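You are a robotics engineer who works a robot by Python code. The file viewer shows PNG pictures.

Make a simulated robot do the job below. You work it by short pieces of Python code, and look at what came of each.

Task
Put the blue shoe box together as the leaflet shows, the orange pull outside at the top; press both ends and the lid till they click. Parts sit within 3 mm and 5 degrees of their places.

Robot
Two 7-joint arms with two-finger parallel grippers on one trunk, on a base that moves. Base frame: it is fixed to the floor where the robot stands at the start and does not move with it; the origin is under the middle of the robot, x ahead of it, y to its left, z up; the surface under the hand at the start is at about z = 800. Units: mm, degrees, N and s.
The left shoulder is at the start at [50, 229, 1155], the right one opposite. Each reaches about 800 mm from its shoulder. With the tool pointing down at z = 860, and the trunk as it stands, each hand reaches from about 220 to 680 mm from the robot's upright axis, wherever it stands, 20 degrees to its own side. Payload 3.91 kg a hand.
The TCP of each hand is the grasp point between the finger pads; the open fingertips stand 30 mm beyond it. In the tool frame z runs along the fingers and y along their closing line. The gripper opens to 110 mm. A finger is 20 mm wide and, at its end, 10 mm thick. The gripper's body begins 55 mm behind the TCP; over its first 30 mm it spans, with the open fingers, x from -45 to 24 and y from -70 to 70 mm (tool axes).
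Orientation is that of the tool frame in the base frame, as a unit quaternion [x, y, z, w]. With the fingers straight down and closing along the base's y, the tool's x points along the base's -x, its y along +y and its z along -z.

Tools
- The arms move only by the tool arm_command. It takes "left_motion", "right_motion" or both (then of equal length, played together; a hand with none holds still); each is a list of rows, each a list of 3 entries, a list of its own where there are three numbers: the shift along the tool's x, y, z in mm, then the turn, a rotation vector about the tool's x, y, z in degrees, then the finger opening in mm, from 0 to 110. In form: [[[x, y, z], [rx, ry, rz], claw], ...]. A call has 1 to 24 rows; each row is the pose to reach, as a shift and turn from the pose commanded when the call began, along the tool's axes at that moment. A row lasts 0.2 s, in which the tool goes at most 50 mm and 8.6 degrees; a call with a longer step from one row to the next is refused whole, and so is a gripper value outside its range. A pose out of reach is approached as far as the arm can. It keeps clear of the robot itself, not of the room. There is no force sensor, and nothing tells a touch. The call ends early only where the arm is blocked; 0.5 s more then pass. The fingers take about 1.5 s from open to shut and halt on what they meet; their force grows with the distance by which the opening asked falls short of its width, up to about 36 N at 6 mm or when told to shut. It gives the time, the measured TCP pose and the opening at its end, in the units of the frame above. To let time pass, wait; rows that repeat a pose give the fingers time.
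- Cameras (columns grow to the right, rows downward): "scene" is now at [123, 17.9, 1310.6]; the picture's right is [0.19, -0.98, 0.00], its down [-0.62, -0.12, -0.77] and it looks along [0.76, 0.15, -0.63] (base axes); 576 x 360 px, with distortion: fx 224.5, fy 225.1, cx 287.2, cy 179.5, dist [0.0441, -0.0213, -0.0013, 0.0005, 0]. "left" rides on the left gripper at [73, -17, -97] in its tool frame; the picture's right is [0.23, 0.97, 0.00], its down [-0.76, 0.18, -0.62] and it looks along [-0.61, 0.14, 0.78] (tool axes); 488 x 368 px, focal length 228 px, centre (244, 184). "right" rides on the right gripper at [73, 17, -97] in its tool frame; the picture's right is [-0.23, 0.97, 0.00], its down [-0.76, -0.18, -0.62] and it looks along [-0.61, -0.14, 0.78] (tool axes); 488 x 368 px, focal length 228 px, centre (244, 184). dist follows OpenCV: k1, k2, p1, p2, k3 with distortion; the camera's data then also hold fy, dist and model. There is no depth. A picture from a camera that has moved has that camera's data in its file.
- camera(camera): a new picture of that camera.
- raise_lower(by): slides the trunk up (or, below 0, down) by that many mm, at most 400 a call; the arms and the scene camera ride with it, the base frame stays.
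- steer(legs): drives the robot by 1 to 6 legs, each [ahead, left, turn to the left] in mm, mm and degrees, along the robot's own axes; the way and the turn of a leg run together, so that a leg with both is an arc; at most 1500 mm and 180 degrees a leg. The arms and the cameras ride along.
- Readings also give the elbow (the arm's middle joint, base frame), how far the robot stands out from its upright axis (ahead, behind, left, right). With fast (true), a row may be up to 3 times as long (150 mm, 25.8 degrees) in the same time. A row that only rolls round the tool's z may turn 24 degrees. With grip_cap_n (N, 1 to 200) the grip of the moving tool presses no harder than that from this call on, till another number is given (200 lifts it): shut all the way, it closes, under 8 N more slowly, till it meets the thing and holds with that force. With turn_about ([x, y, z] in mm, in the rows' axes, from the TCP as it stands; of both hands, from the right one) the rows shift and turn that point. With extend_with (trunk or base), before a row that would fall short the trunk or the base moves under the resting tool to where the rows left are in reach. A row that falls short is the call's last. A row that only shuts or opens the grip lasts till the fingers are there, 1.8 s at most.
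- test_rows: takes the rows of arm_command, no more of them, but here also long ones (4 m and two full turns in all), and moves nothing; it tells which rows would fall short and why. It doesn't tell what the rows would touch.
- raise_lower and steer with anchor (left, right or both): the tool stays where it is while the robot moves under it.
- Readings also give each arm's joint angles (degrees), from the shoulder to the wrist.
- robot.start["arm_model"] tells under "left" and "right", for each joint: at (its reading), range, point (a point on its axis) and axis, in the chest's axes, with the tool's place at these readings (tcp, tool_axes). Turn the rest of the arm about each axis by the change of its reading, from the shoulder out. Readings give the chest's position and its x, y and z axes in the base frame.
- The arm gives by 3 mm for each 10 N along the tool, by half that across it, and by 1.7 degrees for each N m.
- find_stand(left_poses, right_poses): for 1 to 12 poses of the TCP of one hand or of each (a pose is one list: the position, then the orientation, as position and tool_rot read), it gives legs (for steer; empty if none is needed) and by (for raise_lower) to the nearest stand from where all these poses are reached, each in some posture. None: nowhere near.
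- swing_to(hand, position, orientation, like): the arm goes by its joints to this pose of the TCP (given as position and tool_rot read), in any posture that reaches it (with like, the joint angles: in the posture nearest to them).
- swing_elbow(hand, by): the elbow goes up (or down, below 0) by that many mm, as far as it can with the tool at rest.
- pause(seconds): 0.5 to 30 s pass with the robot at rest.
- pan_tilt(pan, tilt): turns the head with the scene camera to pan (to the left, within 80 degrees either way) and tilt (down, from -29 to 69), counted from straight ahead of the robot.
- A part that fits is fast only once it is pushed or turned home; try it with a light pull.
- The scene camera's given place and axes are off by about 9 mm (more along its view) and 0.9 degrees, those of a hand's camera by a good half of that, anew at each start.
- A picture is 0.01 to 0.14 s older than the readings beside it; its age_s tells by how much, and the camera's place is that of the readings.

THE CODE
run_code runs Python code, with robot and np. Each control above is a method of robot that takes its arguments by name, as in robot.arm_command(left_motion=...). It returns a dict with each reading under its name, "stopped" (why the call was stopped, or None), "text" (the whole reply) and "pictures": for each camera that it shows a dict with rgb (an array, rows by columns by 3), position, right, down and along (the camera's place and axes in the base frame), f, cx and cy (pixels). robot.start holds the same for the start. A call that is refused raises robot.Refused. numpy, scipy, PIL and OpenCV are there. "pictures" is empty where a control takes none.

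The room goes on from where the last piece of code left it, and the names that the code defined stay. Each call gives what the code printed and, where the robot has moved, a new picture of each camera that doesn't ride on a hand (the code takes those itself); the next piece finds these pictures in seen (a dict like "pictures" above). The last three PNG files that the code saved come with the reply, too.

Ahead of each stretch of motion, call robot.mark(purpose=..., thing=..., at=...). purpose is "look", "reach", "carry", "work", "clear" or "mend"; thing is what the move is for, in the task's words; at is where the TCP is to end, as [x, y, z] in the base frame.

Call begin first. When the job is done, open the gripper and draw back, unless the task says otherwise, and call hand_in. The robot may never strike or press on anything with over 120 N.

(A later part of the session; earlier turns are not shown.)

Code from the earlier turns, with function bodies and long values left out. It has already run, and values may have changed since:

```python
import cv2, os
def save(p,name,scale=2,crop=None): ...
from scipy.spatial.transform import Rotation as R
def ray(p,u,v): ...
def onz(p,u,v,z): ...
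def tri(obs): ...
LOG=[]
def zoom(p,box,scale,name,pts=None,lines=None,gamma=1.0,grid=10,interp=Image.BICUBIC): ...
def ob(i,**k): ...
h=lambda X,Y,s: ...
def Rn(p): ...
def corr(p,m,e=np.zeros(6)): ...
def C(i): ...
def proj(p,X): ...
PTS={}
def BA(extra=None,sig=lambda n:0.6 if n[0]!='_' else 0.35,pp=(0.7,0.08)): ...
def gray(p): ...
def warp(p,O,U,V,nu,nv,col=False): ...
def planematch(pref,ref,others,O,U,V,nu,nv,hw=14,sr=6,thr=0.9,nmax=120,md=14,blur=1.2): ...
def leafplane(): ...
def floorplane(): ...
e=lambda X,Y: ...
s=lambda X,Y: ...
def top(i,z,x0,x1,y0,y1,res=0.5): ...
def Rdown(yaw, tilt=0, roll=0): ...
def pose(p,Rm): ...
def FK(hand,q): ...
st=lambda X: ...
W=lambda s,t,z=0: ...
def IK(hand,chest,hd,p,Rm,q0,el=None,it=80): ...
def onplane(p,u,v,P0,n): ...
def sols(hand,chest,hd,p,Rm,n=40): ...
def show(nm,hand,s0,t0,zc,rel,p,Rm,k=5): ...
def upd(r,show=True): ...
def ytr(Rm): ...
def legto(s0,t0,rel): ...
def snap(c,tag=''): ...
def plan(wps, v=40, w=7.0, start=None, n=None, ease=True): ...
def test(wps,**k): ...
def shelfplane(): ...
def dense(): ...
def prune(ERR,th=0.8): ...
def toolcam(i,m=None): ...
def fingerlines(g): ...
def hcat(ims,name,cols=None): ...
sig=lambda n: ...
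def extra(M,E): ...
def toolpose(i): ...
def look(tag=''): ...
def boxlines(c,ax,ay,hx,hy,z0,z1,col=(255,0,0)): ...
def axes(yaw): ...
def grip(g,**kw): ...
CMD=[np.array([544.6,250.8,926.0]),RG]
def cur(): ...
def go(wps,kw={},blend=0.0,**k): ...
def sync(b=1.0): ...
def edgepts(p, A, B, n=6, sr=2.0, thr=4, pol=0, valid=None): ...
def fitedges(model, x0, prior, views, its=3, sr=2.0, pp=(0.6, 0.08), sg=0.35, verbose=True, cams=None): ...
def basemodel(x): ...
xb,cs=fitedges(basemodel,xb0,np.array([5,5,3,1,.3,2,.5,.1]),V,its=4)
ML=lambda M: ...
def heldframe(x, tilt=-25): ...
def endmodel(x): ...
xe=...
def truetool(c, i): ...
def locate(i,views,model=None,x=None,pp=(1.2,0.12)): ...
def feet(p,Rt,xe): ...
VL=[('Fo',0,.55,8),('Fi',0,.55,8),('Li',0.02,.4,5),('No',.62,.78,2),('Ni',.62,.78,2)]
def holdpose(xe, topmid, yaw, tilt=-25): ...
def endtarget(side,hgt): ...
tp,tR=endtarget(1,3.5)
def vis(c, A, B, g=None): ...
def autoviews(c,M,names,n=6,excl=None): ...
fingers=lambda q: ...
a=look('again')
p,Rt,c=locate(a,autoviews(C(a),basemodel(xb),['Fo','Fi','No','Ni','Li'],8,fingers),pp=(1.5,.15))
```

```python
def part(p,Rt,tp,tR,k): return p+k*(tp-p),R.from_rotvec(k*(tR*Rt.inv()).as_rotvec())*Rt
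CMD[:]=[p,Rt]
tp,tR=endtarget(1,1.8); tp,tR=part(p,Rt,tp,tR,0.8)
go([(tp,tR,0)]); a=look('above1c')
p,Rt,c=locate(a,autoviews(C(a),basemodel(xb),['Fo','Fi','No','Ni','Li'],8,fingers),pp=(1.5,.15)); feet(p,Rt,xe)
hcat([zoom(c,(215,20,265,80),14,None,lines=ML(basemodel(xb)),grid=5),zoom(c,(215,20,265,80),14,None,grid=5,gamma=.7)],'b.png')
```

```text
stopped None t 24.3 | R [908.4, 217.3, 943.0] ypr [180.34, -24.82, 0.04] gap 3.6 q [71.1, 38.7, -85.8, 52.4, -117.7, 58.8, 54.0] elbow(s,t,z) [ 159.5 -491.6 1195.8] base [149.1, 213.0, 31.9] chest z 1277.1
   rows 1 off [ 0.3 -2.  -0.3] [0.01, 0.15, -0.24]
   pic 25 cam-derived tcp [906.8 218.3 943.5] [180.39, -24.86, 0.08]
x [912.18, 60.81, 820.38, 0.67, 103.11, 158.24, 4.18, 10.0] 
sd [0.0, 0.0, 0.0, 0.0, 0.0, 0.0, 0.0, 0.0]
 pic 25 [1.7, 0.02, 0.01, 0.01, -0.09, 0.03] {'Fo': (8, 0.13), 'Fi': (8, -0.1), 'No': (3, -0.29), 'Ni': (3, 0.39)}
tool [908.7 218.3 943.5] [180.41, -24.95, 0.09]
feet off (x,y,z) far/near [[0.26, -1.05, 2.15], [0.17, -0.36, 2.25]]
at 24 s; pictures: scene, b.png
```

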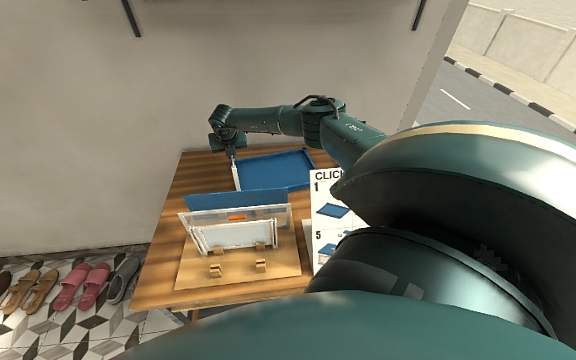

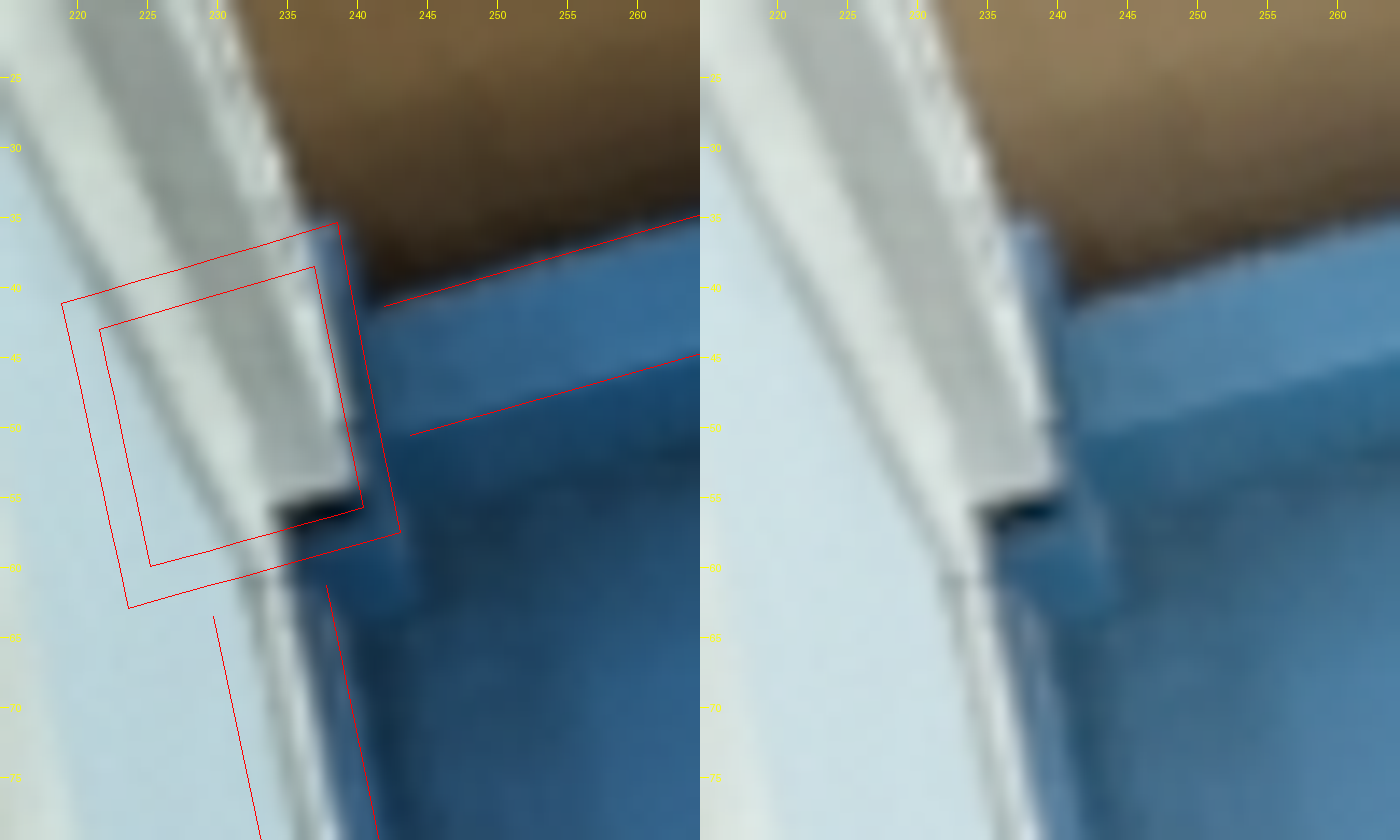

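```python
robot.mark(purpose='work',thing='first end panel',at=[908.6,219,923])
CMD[:]=[p,Rt]
go([(p+np.array([0,0.2,-10]),Rt,0)],v=4); a=look('in1')
p,Rt,c=locate(a,autoviews(C(a),basemodel(xb),['Fo','Fi','No','Ni'],8,fingers)+[('FL-y',.1,.9,2)],pp=(1.5,.15)); feet(p,Rt,xe)
hcat([zoom(c,(205,10,265,80),12,None,lines=ML(basemodel(xb)),grid=5),zoom(c,(205,10,265,80),12,None,grid=5,gamma=.7)],'b.png')
```

```text
stopped None t 25.5 | R [908.1, 217.7, 935.2] ypr [180.54, -24.96, 0.23] gap 3.6 q [70.3, 38.1, -85.8, 51.4, -117.8, 57.6, 53.8] elbow(s,t,z) [ 157.6 -486.5 1190.1] base [149.1, 213.0, 32.0] chest z 1277.2
   rows 4 off [-0.6 -0.8  1.7] [0.13, -0.01, 0.18]
   pic 26 cam-derived tcp [908.9 218.3 936.5] [180.43, -25.0, 0.26]
x [912.18, 60.81, 820.38, 0.67, 103.11, 158.24, 4.18, 10.0] 
sd [0.0, 0.0, 0.0, 0.0, 0.0, 0.0, 0.0, 0.0]
 pic 26 [0.02, 0.0, -0.89, 0.03, -0.02, 0.02] {'Fo': (8, 0.13), 'Fi': (8, -0.14), 'No': (3, -0.29), 'Ni': (3, 0.41)}
tool [908.9 218.4 935.6] [180.43, -25.02, 0.29]
feet off (x,y,z) far/near [[0.62, -0.38, -5.6], [0.53, -0.06, -5.74]]
at 26 s; pictures: scene, b.png
```

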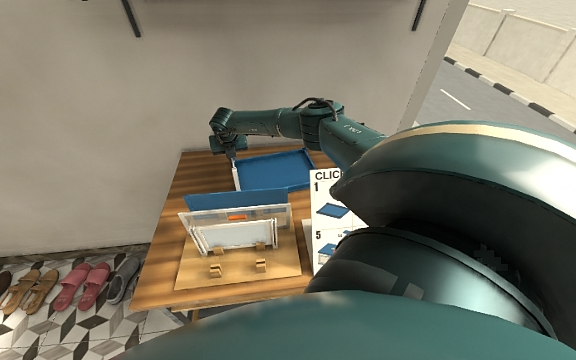

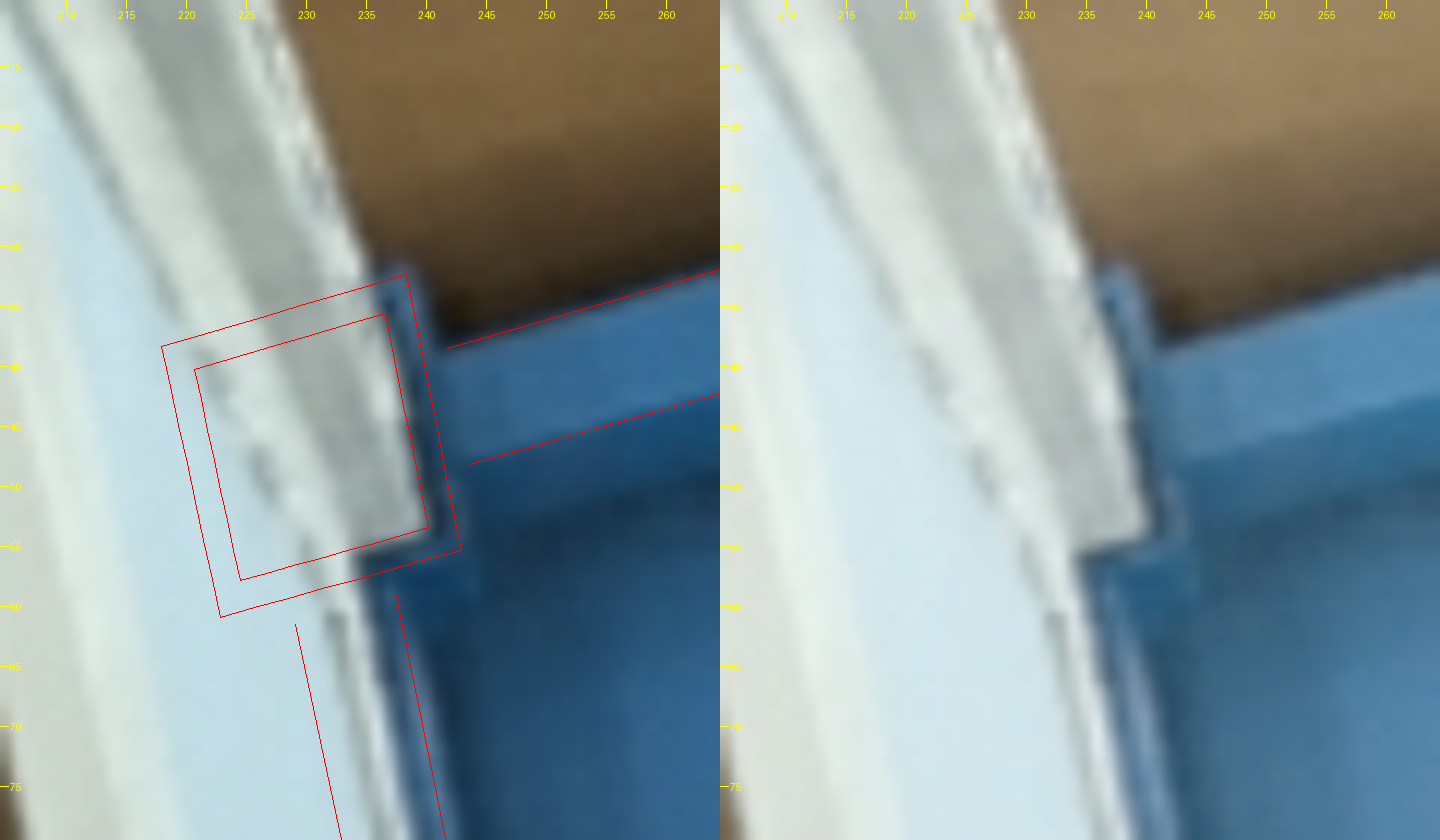

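```python
def chk(tag,show=True):
    a=look(tag)
    _,cs=fitedges(basemodel,xb,np.full(8,1e-3),{a:autoviews(C(a),basemodel(xb),['Fo','Fi','No','Ni'],8,fingers)},pp=(1.5,.15),its=4,verbose=False)
    p,Rt=truetool(cs[a],a); print('tool',p,np.round(ytr(Rt),2).tolist()); feet(p,Rt,xe)
    if show: hcat([zoom(toolcam(a),(170,0,290,200),5,None,lines=ML(endmodel(xe))),zoom(cs[a],(205,0,275,80),12,None,grid=5,gamma=.7)],'b.png')
    return a,p,Rt
print(CMD[0])
go([(np.array([CMD[0][0]-.3,CMD[0][1],915.5]),CMD[1],0)],v=4)
a,p,Rt=chk('press1')
```

```text
[908.7 218.5 933.5]
stopped None t 26.9 | R [908.3, 215.4, 921.6] ypr [180.56, -24.82, 0.11] gap 3.6 q [69.0, 36.7, -85.9, 48.6, -117.8, 55.9, 53.1] elbow(s,t,z) [ 153.8 -479.  1185.1] base [149.0, 213.0, 31.9] chest z 1276.1
   rows 6 off [-0.1 -3.1  6.1] [0.01, 0.13, 0.15]
   pic 27 cam-derived tcp [908.7 218.6 922.3] [180.47, -25.05, 0.01]
tool [909.2 218.7 921.4] [180.48, -25.1, 0.05]
feet off (x,y,z) far/near [[1.05, -0.65, -19.64], [0.96, -0.16, -20.08]]
at 27 s; pictures: scene, b.png
```

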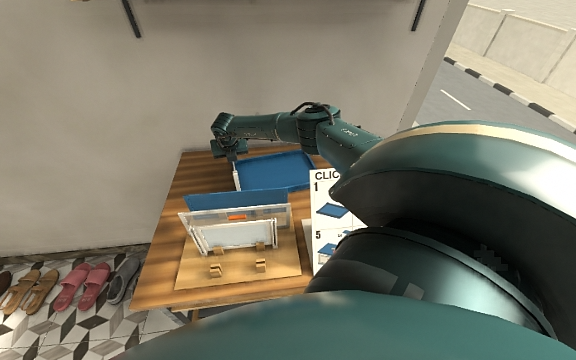

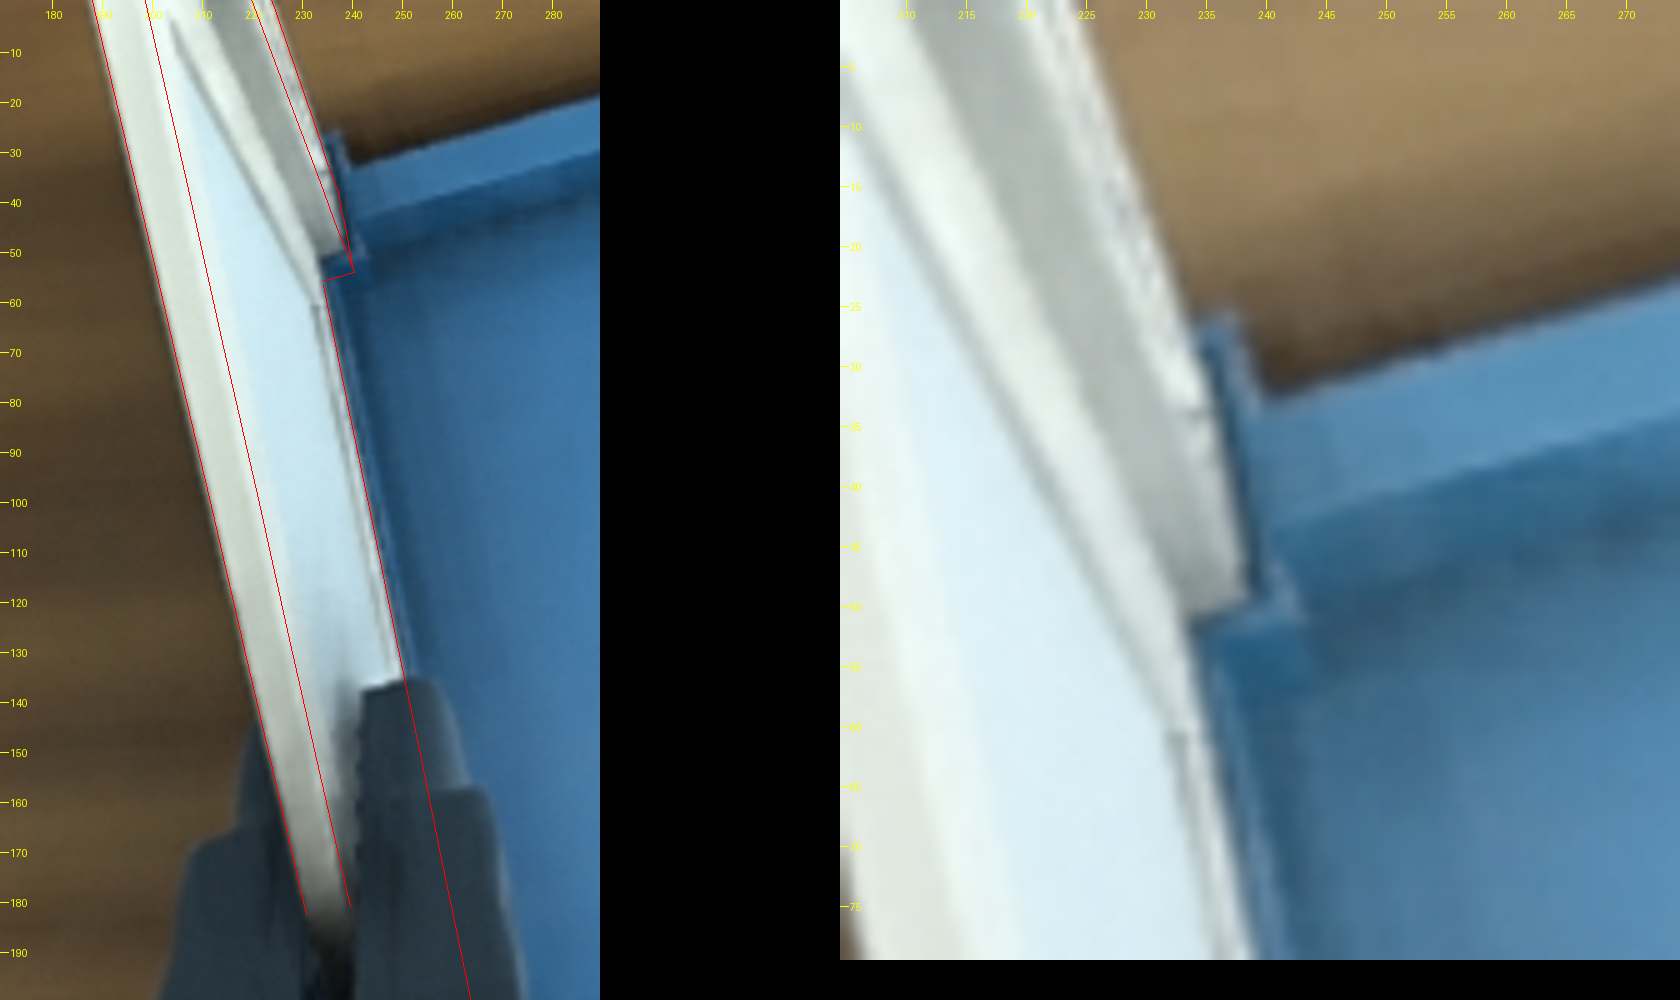

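```python
go([(np.array([CMD[0][0],CMD[0][1],909.5]),CMD[1],0)],v=3)
a,p,Rt=chk('press1b')
```

```text
stopped None t 27.6 | R [908.5, 215.5, 921.6] ypr [180.47, -24.82, 0.01] gap 3.6 q [68.9, 36.2, -85.7, 47.7, -117.6, 55.7, 52.6] elbow(s,t,z) [ 154.3 -479.2 1183.6] base [149.0, 212.9, 31.9] chest z 1277.3
   rows 3 off [ 0.1 -3.  12.1] [-0.07, 0.13, 0.02]
   pic 28 cam-derived tcp [908.9 218.7 922.3] [180.39, -25.06, 0.06]
tool [909.2 218.8 921.5] [180.43, -25.1, 0.08]
feet off (x,y,z) far/near [[1.07, -0.59, -19.62], [0.99, 0.04, -20.03]]
at 28 s; pictures: scene, b.png
```

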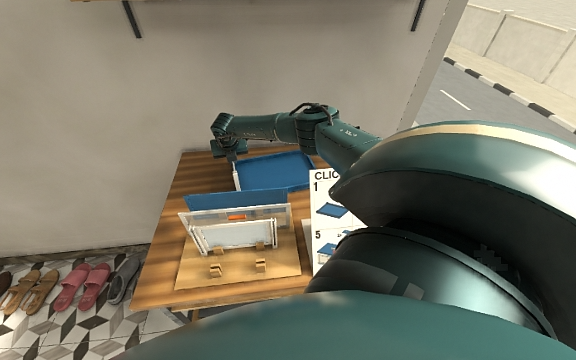

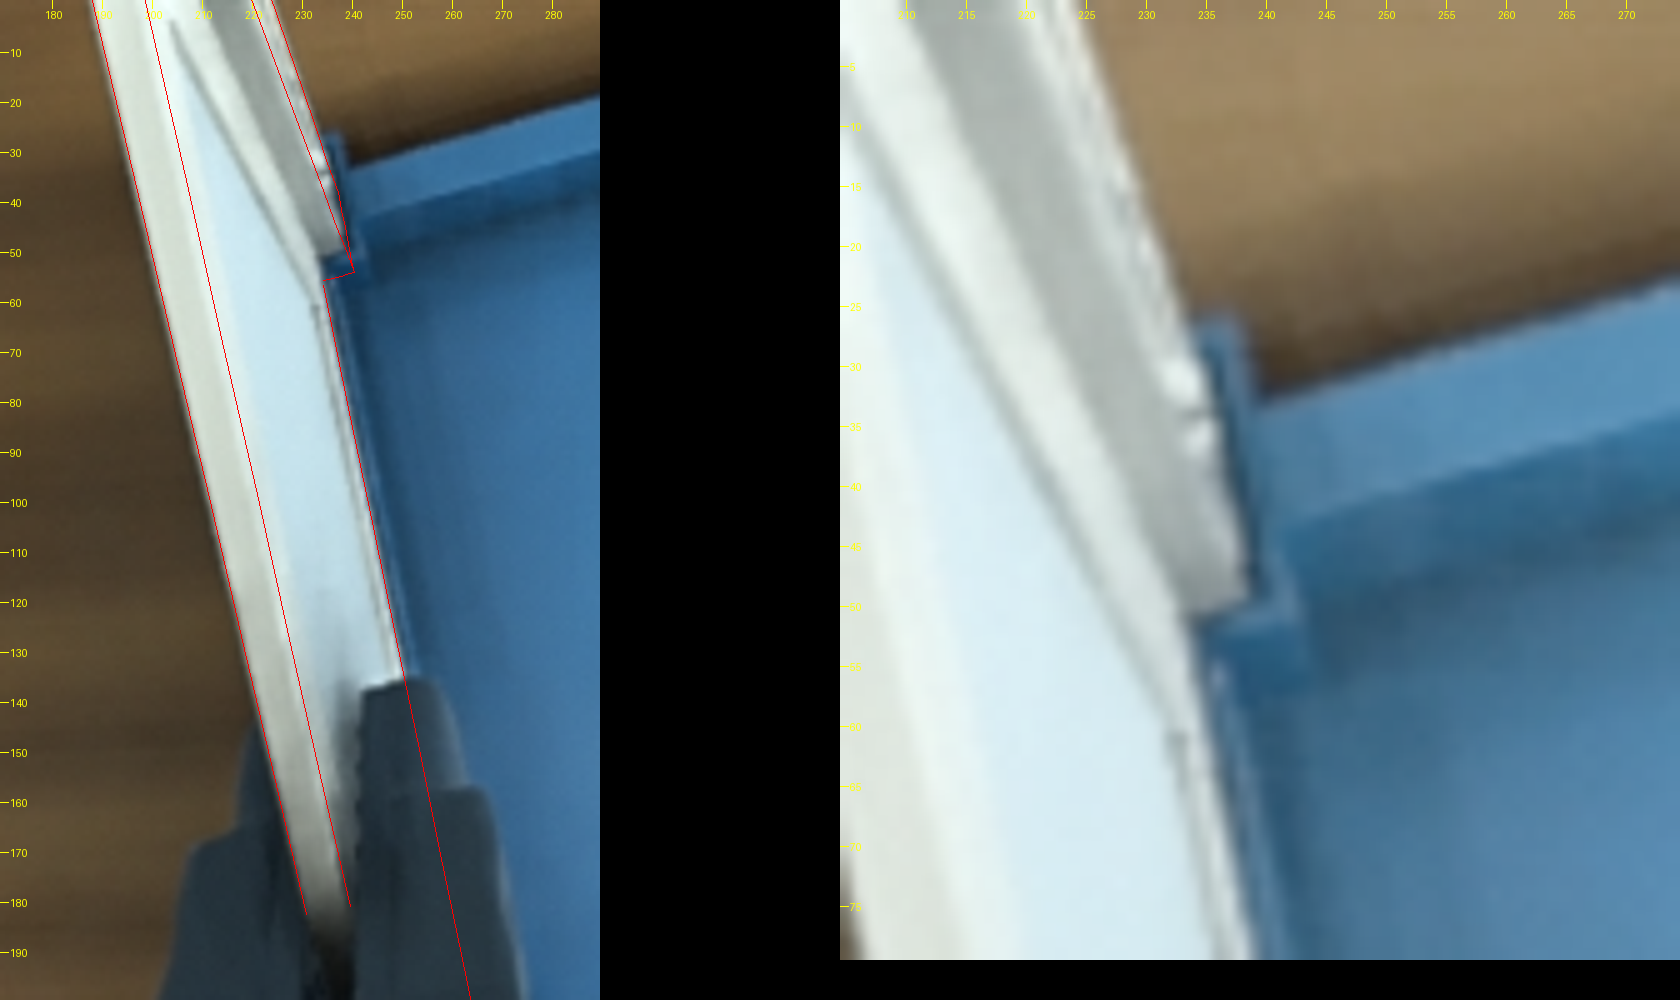

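```python
go([(np.array([CMD[0][0],CMD[0][1],927]),CMD[1],0)],v=6)
a,p,Rt=chk('pull1')
```

```text
stopped None t 28.9 | R [908.2, 217.1, 924.4] ypr [180.38, -24.96, 0.38] gap 3.6 q [69.3, 37.6, -85.6, 50.2, -117.8, 56.4, 53.6] elbow(s,t,z) [ 158.2 -483.7 1187.7] base [149.1, 213.0, 31.9] chest z 1277.0
   rows 4 off [-0.2 -1.4 -2.6] [0.26, -0.01, 0.09]
   pic 29 cam-derived tcp [909.1 216.1 924.6] [180.22, -24.8, 0.47]
tool [909.5 216.  922.8] [180.43, -24.85, 0.46]
feet off (x,y,z) far/near [[0.82, -2.34, -18.75], [0.74, -2.28, -18.28]]
at 29 s; pictures: scene, b.png
```

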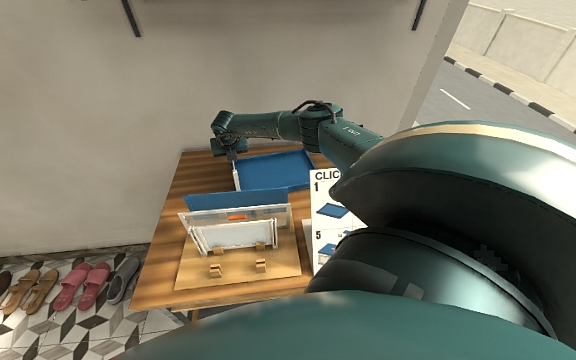

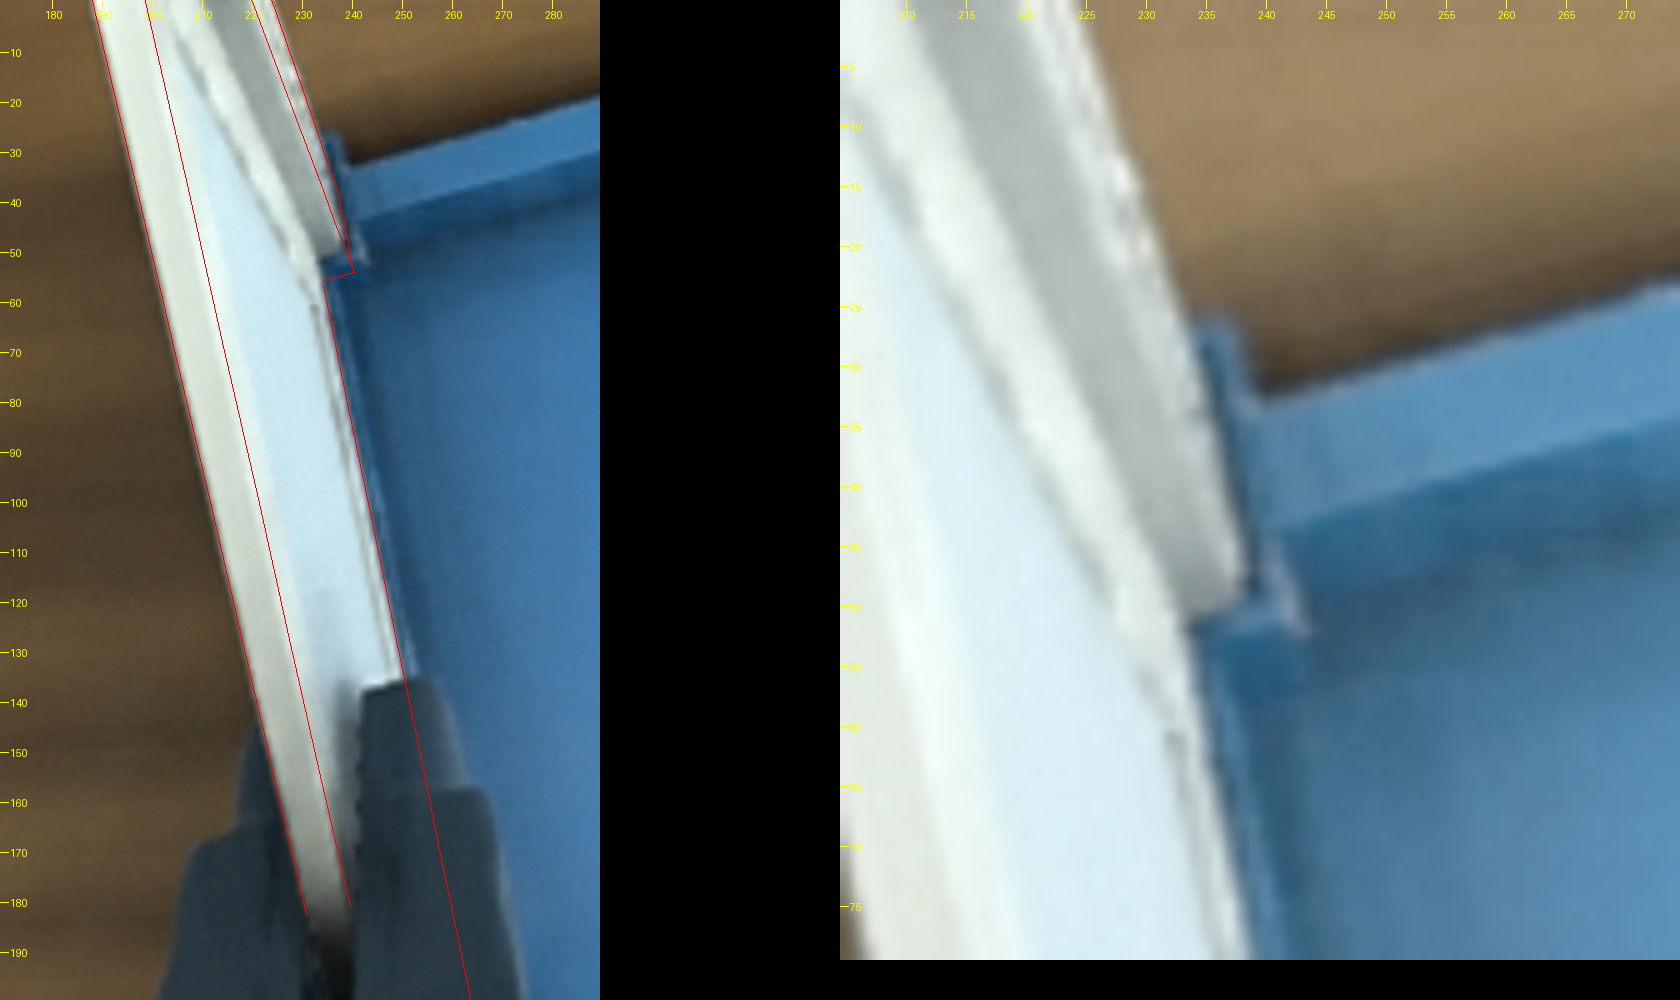

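```python
def shift(i,j,box):
    x0,y0,x1,y1=box; A=gray(LOG[i])[y0:y1,x0:x1];B=gray(LOG[j])[y0:y1,x0:x1]
    Wm=np.eye(2,3,dtype=np.float32)
    try: cc,Wm=cv2.findTransformECC(A,B,Wm,cv2.MOTION_TRANSLATION,(3,100,1e-6),None,3)
    except Exception as ex: return None
    return round(cc,3),np.round(Wm[:,2],2).tolist()
def edgeoff(c,i,M,views):
    q=dict(c);q['rgb']=LOG[i]['rgb']; out={}
    for nm,f0,f1,n in views:
        A,B=M[nm]; out[nm]=round(float(np.median([e_[4] for e_ in edgepts(q,A+f0*(B-A),A+f1*(B-A),n,3)] or [np.nan])),2)
    return out
c=C(28); vw=autoviews(c,basemodel(xb),['Fo','Fi','No','Ni'],8,fingers)
for i in (27,28,29): print(i,edgeoff(c,i,basemodel(xb),vw))
print('socket',shift(28,29,(232,22,262,62)),'background',shift(28,29,(0,20,150,230)))
hcat([zoom(LOG[i],(0,0,488,260),2,None,grid=0) for i in (28,29)],'a.png',1)
```

```text
27 {'Fo': 0.32, 'Fi': 0.07, 'No': 0.88, 'Ni': 1.52}
28 {'Fo': 0.33, 'Fi': 0.01, 'No': 0.78, 'Ni': 1.53}
29 {'Fo': 0.47, 'Fi': 0.32, 'No': 0.83, 'Ni': 1.49}
socket (0.98, [-0.12999999523162842, 0.12999999523162842]) background (0.99, [3.9800000190734863, -1.0499999523162842])
at 29 s; pictures: a.png
```

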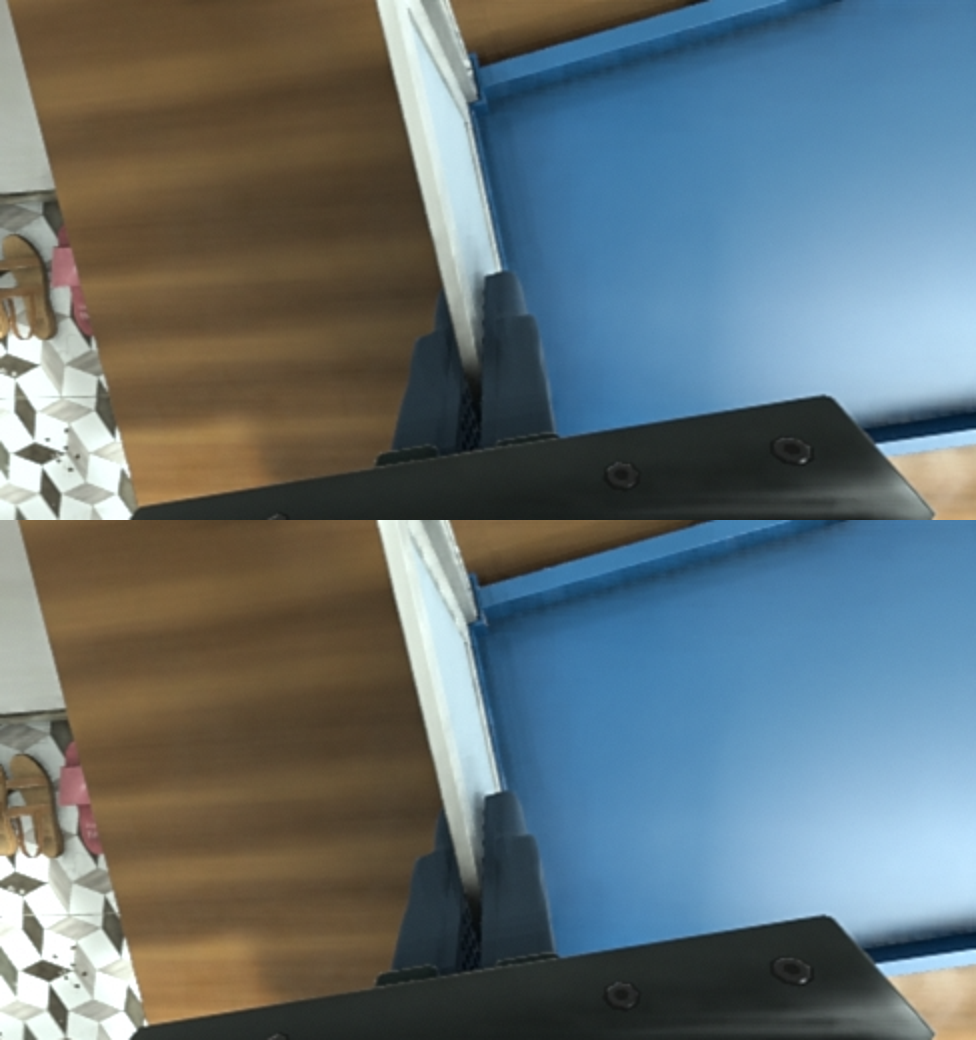

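```python
robot.mark(purpose='clear',thing='first end panel',at=[908,219,1000])
go([(np.array([CMD[0][0],CMD[0][1],921.5]),CMD[1],0)],v=6)
grip(30); a=look('rel1')
robot.mark(purpose='reach',thing='second end panel',at=[608,241,926])
RG=Rdown(-99.26,-25)
go([([906,219,985],CMD[1],36),([770,228,1025],Rdown(215,-25),40),([607.8,241.2,985],RG,40)],blend=.5); a=look('pre2'); b=snap('scene','pre2')
ax,ay=axes(-9.26)
L=boxlines(PTS['e2L'],ax,ay,7,7,805,943.5)+boxlines((607.8,241.2),ax,ay,2,96,823,943.5,(0,255,0))
hcat([zoom(C(a),(170,0,330,230),5,None,lines=L,gamma=.7),zoom(C(a),(170,0,330,230),5,None,gamma=.7)],'a.png')
zoom(C(b),(170,110,340,290),6,'b.png',lines=ML(basemodel(xb)))
```

```text
stopped None t 29.5 | R [908.1, 216.3, 921.0] ypr [180.62, -24.96, -0.14] gap 3.6 q [69.0, 37.0, -85.8, 49.4, -118.2, 56.2, 53.5] elbow(s,t,z) [ 156.9 -482.6 1186.1] base [149.1, 213.0, 31.9] chest z 1277.1
   rows 1 off [-0.3 -2.2 -0.5] [-0.21, -0.01, 0.11]
stopped None t 30.2 | R [908.1, 216.2, 921.2] ypr [180.62, -24.96, -0.14] gap 30.5 q [69.0, 37.0, -85.8, 49.3, -118.2, 56.1, 53.4] elbow(s,t,z) [ 154.4 -479.8 1185.6] base [149.1, 213.0, 31.9] chest z 1277.0
   pic 30 cam-derived tcp [908.1 217.6 921.2] [180.64, -25.0, -0.05]
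stopped None t 33.7 | R [605.8, 239.4, 983.4] ypr [261.31, -24.99, -0.15] gap 39.4 q [70.7, 68.9, -93.3, 123.4, -112.2, 51.6, 9.7] elbow(s,t,z) [ 135.4 -643.2 1235.1] base [149.1, 213.0, 31.9] chest z 1276.5
   rows 15 off [-2.  -1.8 -1.6] [-0.03, -0.13, 0.51]
   pic 31 cam-derived tcp [605.7 239.3 983.5] [261.18, -24.97, -0.09]
at 34 s; pictures: scene, a.png, b.png
```

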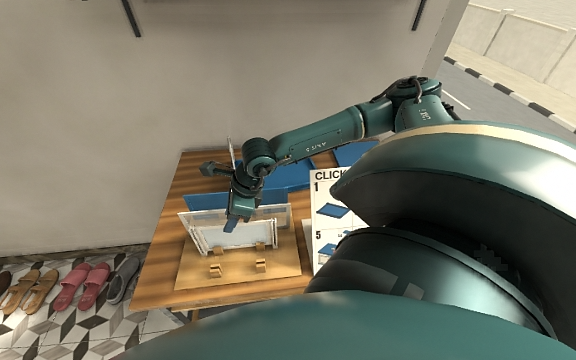

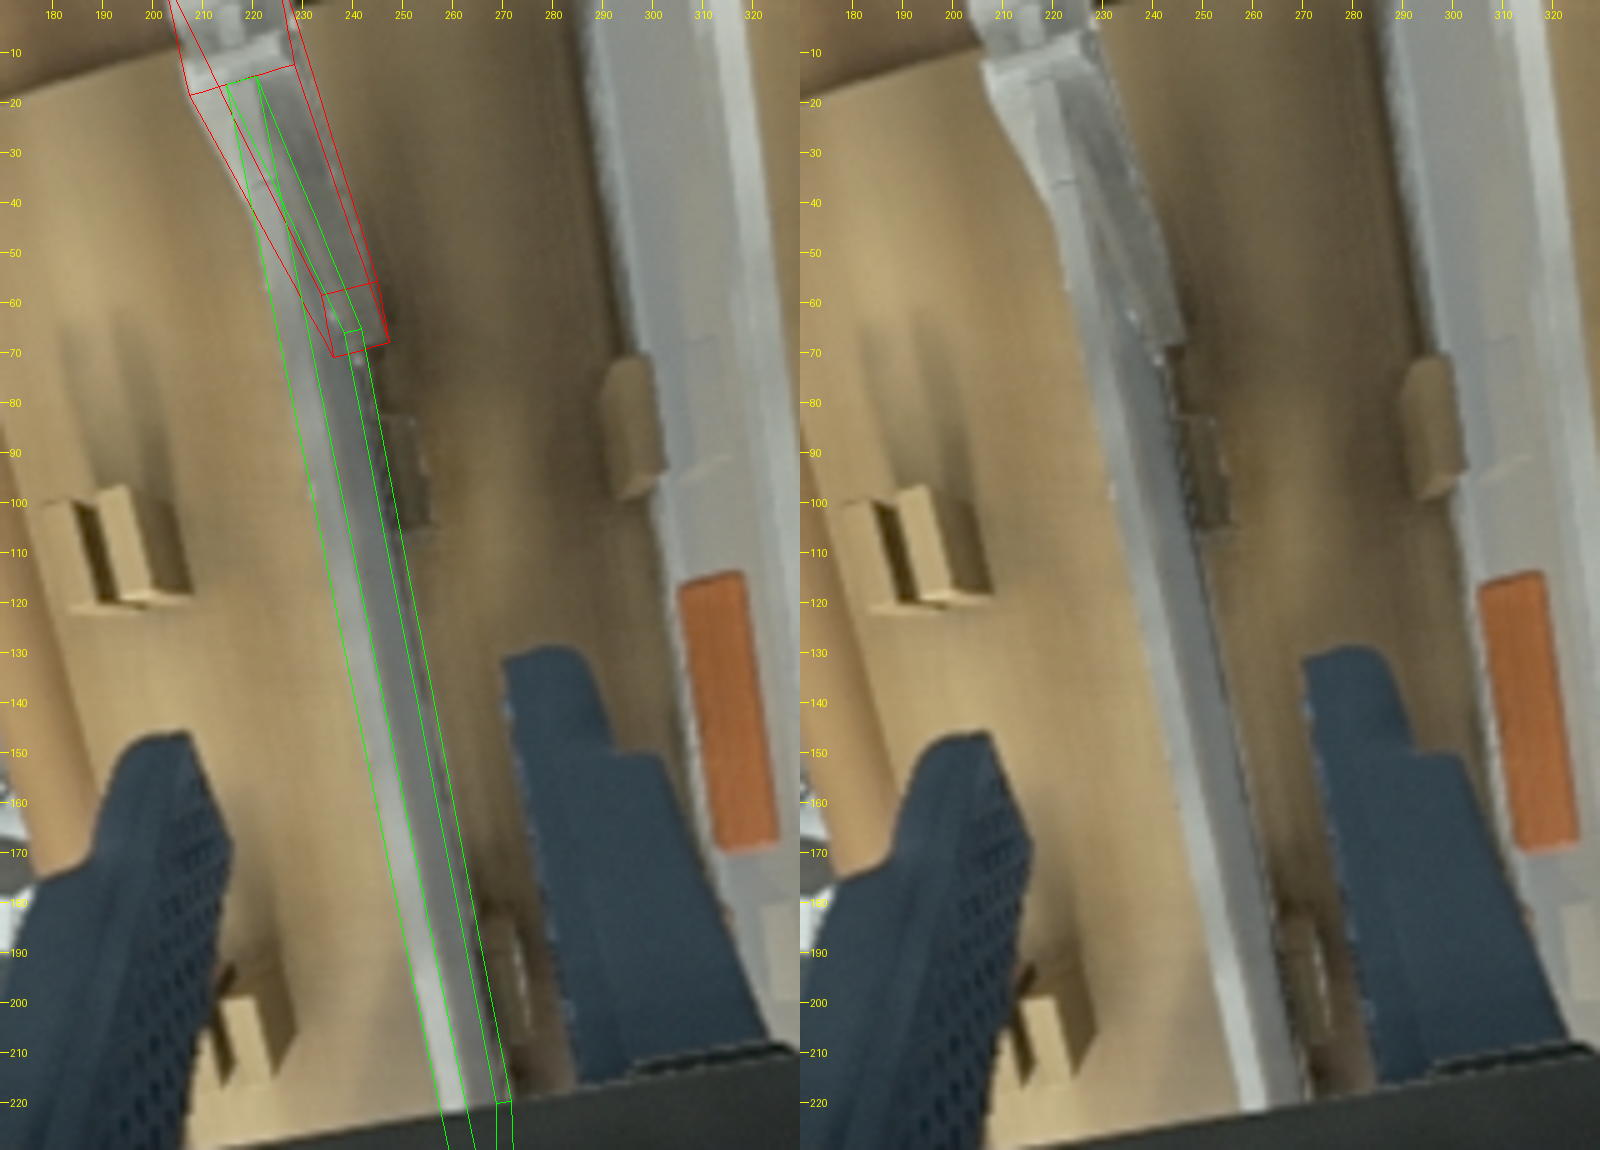

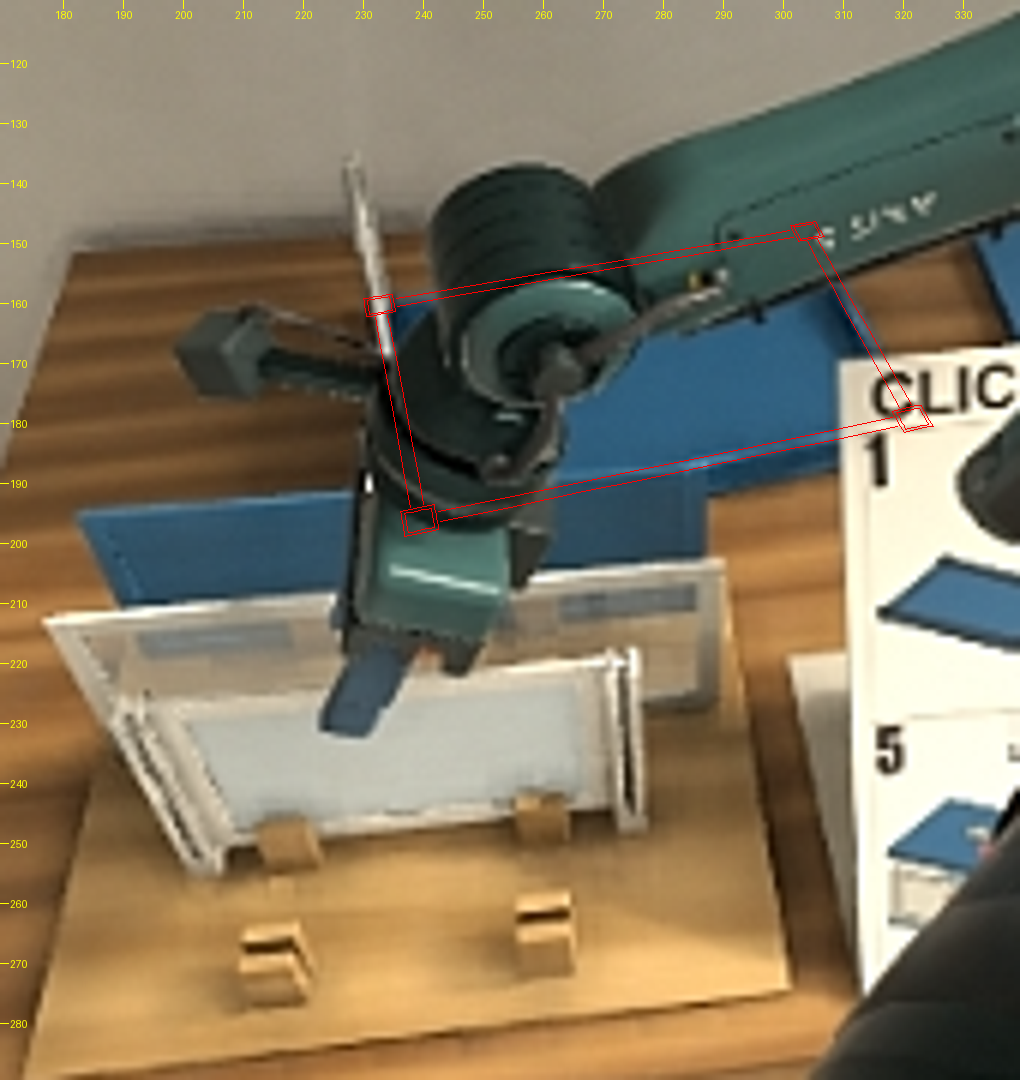

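```python
sync(0.3)
go([([607.8,241.2,926.5],RG,22)],blend=.3); grip(0); a=look('grip2')
gp=toolpose(a)
robot.mark(purpose='carry',thing='second end panel',at=[912,-97,922])
RP=Rdown(180.67,-25)
wp=[(CMD[0]+[0,0,48],CMD[1],0),([618,240,1068],RG,0),([785,165,1088],Rdown(220,-25),0),([895,-45,1060],Rdown(183,-25),0),([911,-96.5,985],RP,0)]
test(wp+[([912,-97,910],RP,0)])
hcat([zoom(C(a),(170,0,330,230),5,None,lines=L,gamma=.7),zoom(toolcam(a),(170,0,330,230),5,None,gamma=.7,lines=ML(endmodel(xe)))],'a.png')
```

```text
CMD [606.5 240.  984. ] [261.09, -24.99, -0.09]
stopped None t 34.6 | R [608.2, 241.1, 924.9] ypr [260.66, -24.83, -0.19] gap 22.0 q [63.8, 64.9, -95.4, 117.0, -119.3, 45.3, 11.1] elbow(s,t,z) [ 139.4 -630.8 1209.3] base [149.1, 213.0, 31.9] chest z 1276.5
   rows 3 off [ 0.4 -0.1 -1.6] [-0.19, -0.14, -0.16]
stopped None t 35.4 | R [607.9, 241.2, 925.0] ypr [260.66, -24.83, -0.19] gap 3.5 q [63.9, 64.9, -95.4, 117.0, -119.2, 45.3, 11.1] elbow(s,t,z) [ 139.4 -630.8 1209.3] base [149.1, 213.0, 31.9] chest z 1276.5
   pic 33 cam-derived tcp [608.9 242.  925.3] [260.74, -24.86, -0.05]
21 every row is in reach
at 35 s; pictures: scene, a.png
```

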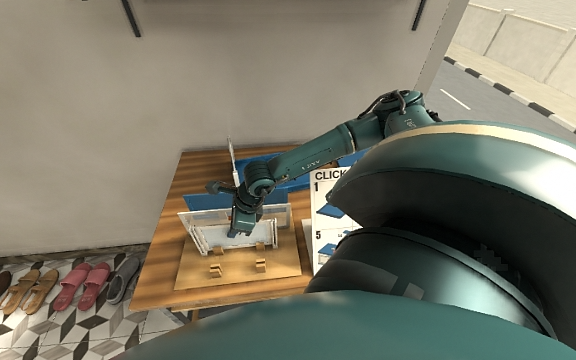

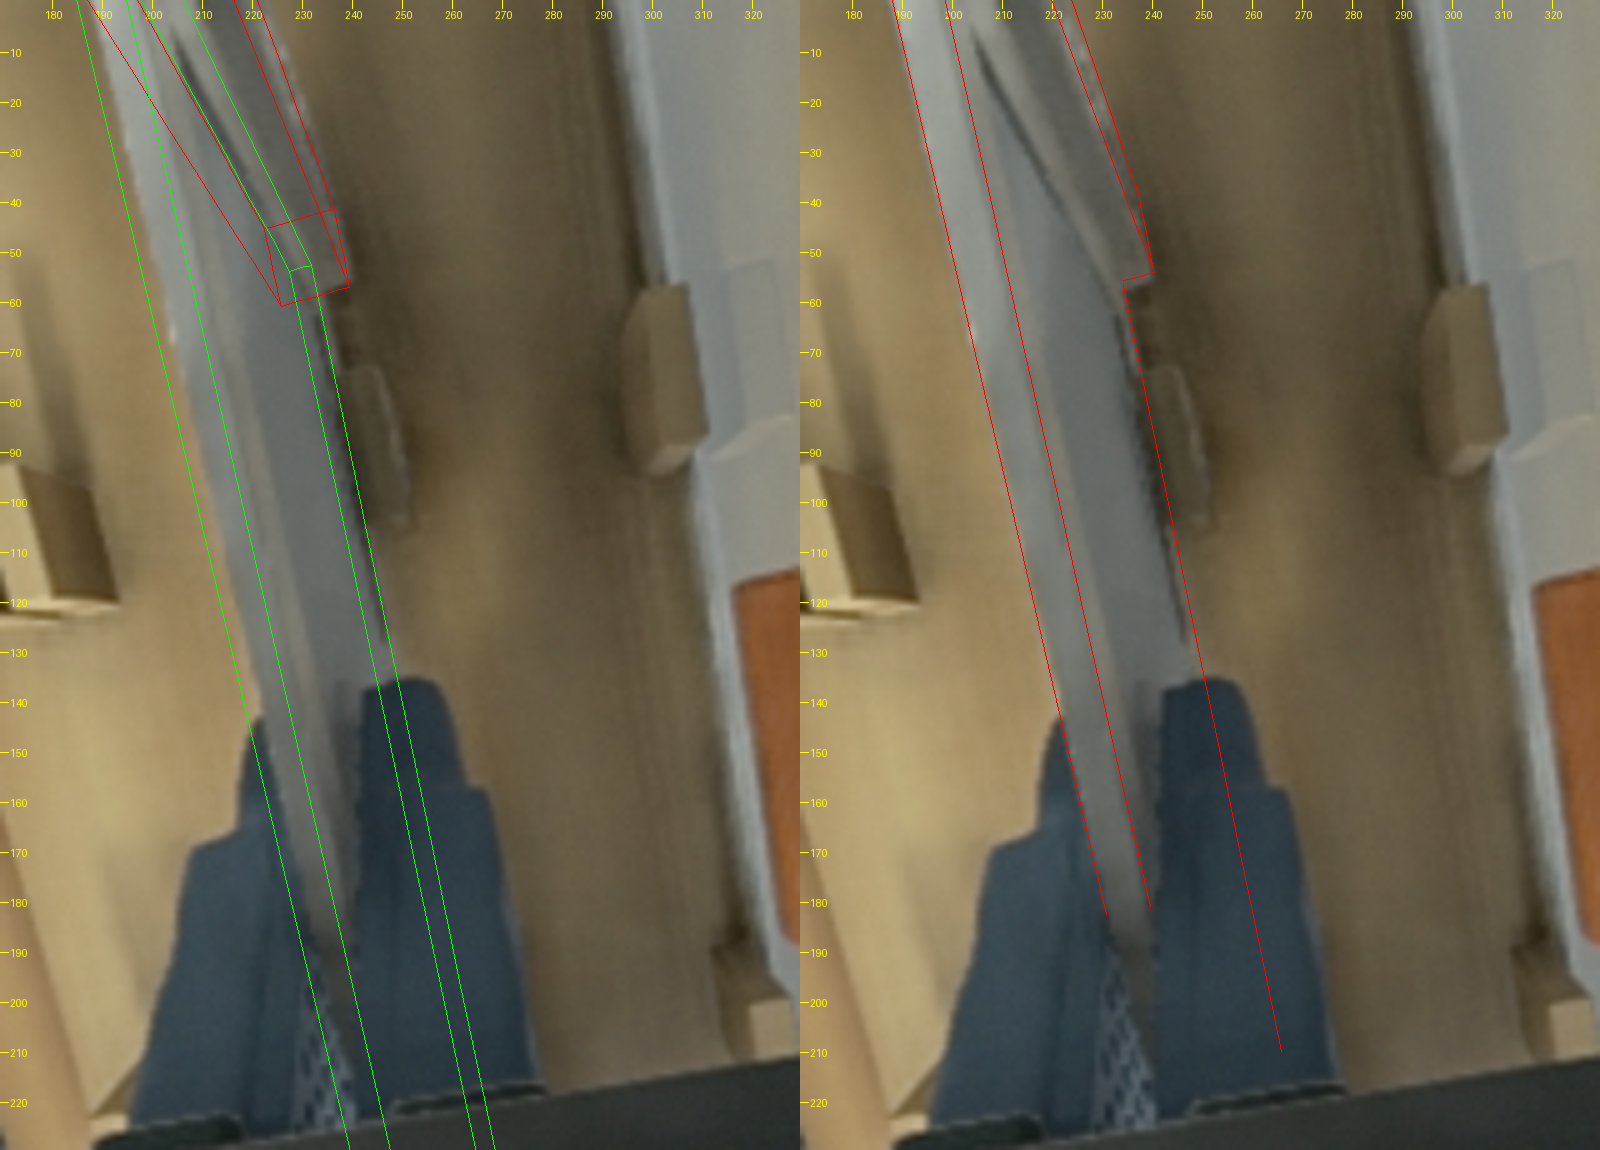

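```python
xe1=xe.copy(); xb1=xb.copy()
go(wp[:4],blend=.6); a=look('carry2')
go(wp[4:],blend=.6); b=look('above2')
hcat([zoom(C(i),(0,0,488,260),3,None,grid=20,lines=ML(basemodel(xb))) for i in (a,b)],'a.png',1)
```

```text
stopped None t 39.3 | R [894.9, -45.0, 1058.9] ypr [183.0, -25.06, -0.32] gap 3.5 q [77.2, 78.9, -82.7, 74.5, -102.8, 61.8, 28.1] elbow(s,t,z) [ 115.2 -687.2 1259.6] base [149.1, 213.0, 31.9] chest z 1276.3
   rows 17 off [-0.1  0.  -1.1] [-0.28, -0.08, -0.13]
   pic 34 cam-derived tcp [ 894.8  -45.  1060.1] [182.98, -25.18, -0.23]
stopped None t 40.7 | R [910.3, -95.3, 987.0] ypr [180.84, -24.85, -0.07] gap 3.5 q [70.0, 75.5, -87.5, 60.4, -94.4, 49.1, 19.5] elbow(s,t,z) [ 122.3 -675.3 1247.4] base [149.1, 213.0, 31.9] chest z 1278.5
   rows 4 off [-0.7  1.2  2. ] [-0.06, 0.15, 0.14]
   pic 35 cam-derived tcp [911.7 -94.7 987.9] [180.86, -25.08, -0.09]
at 41 s; pictures: scene, a.png
```

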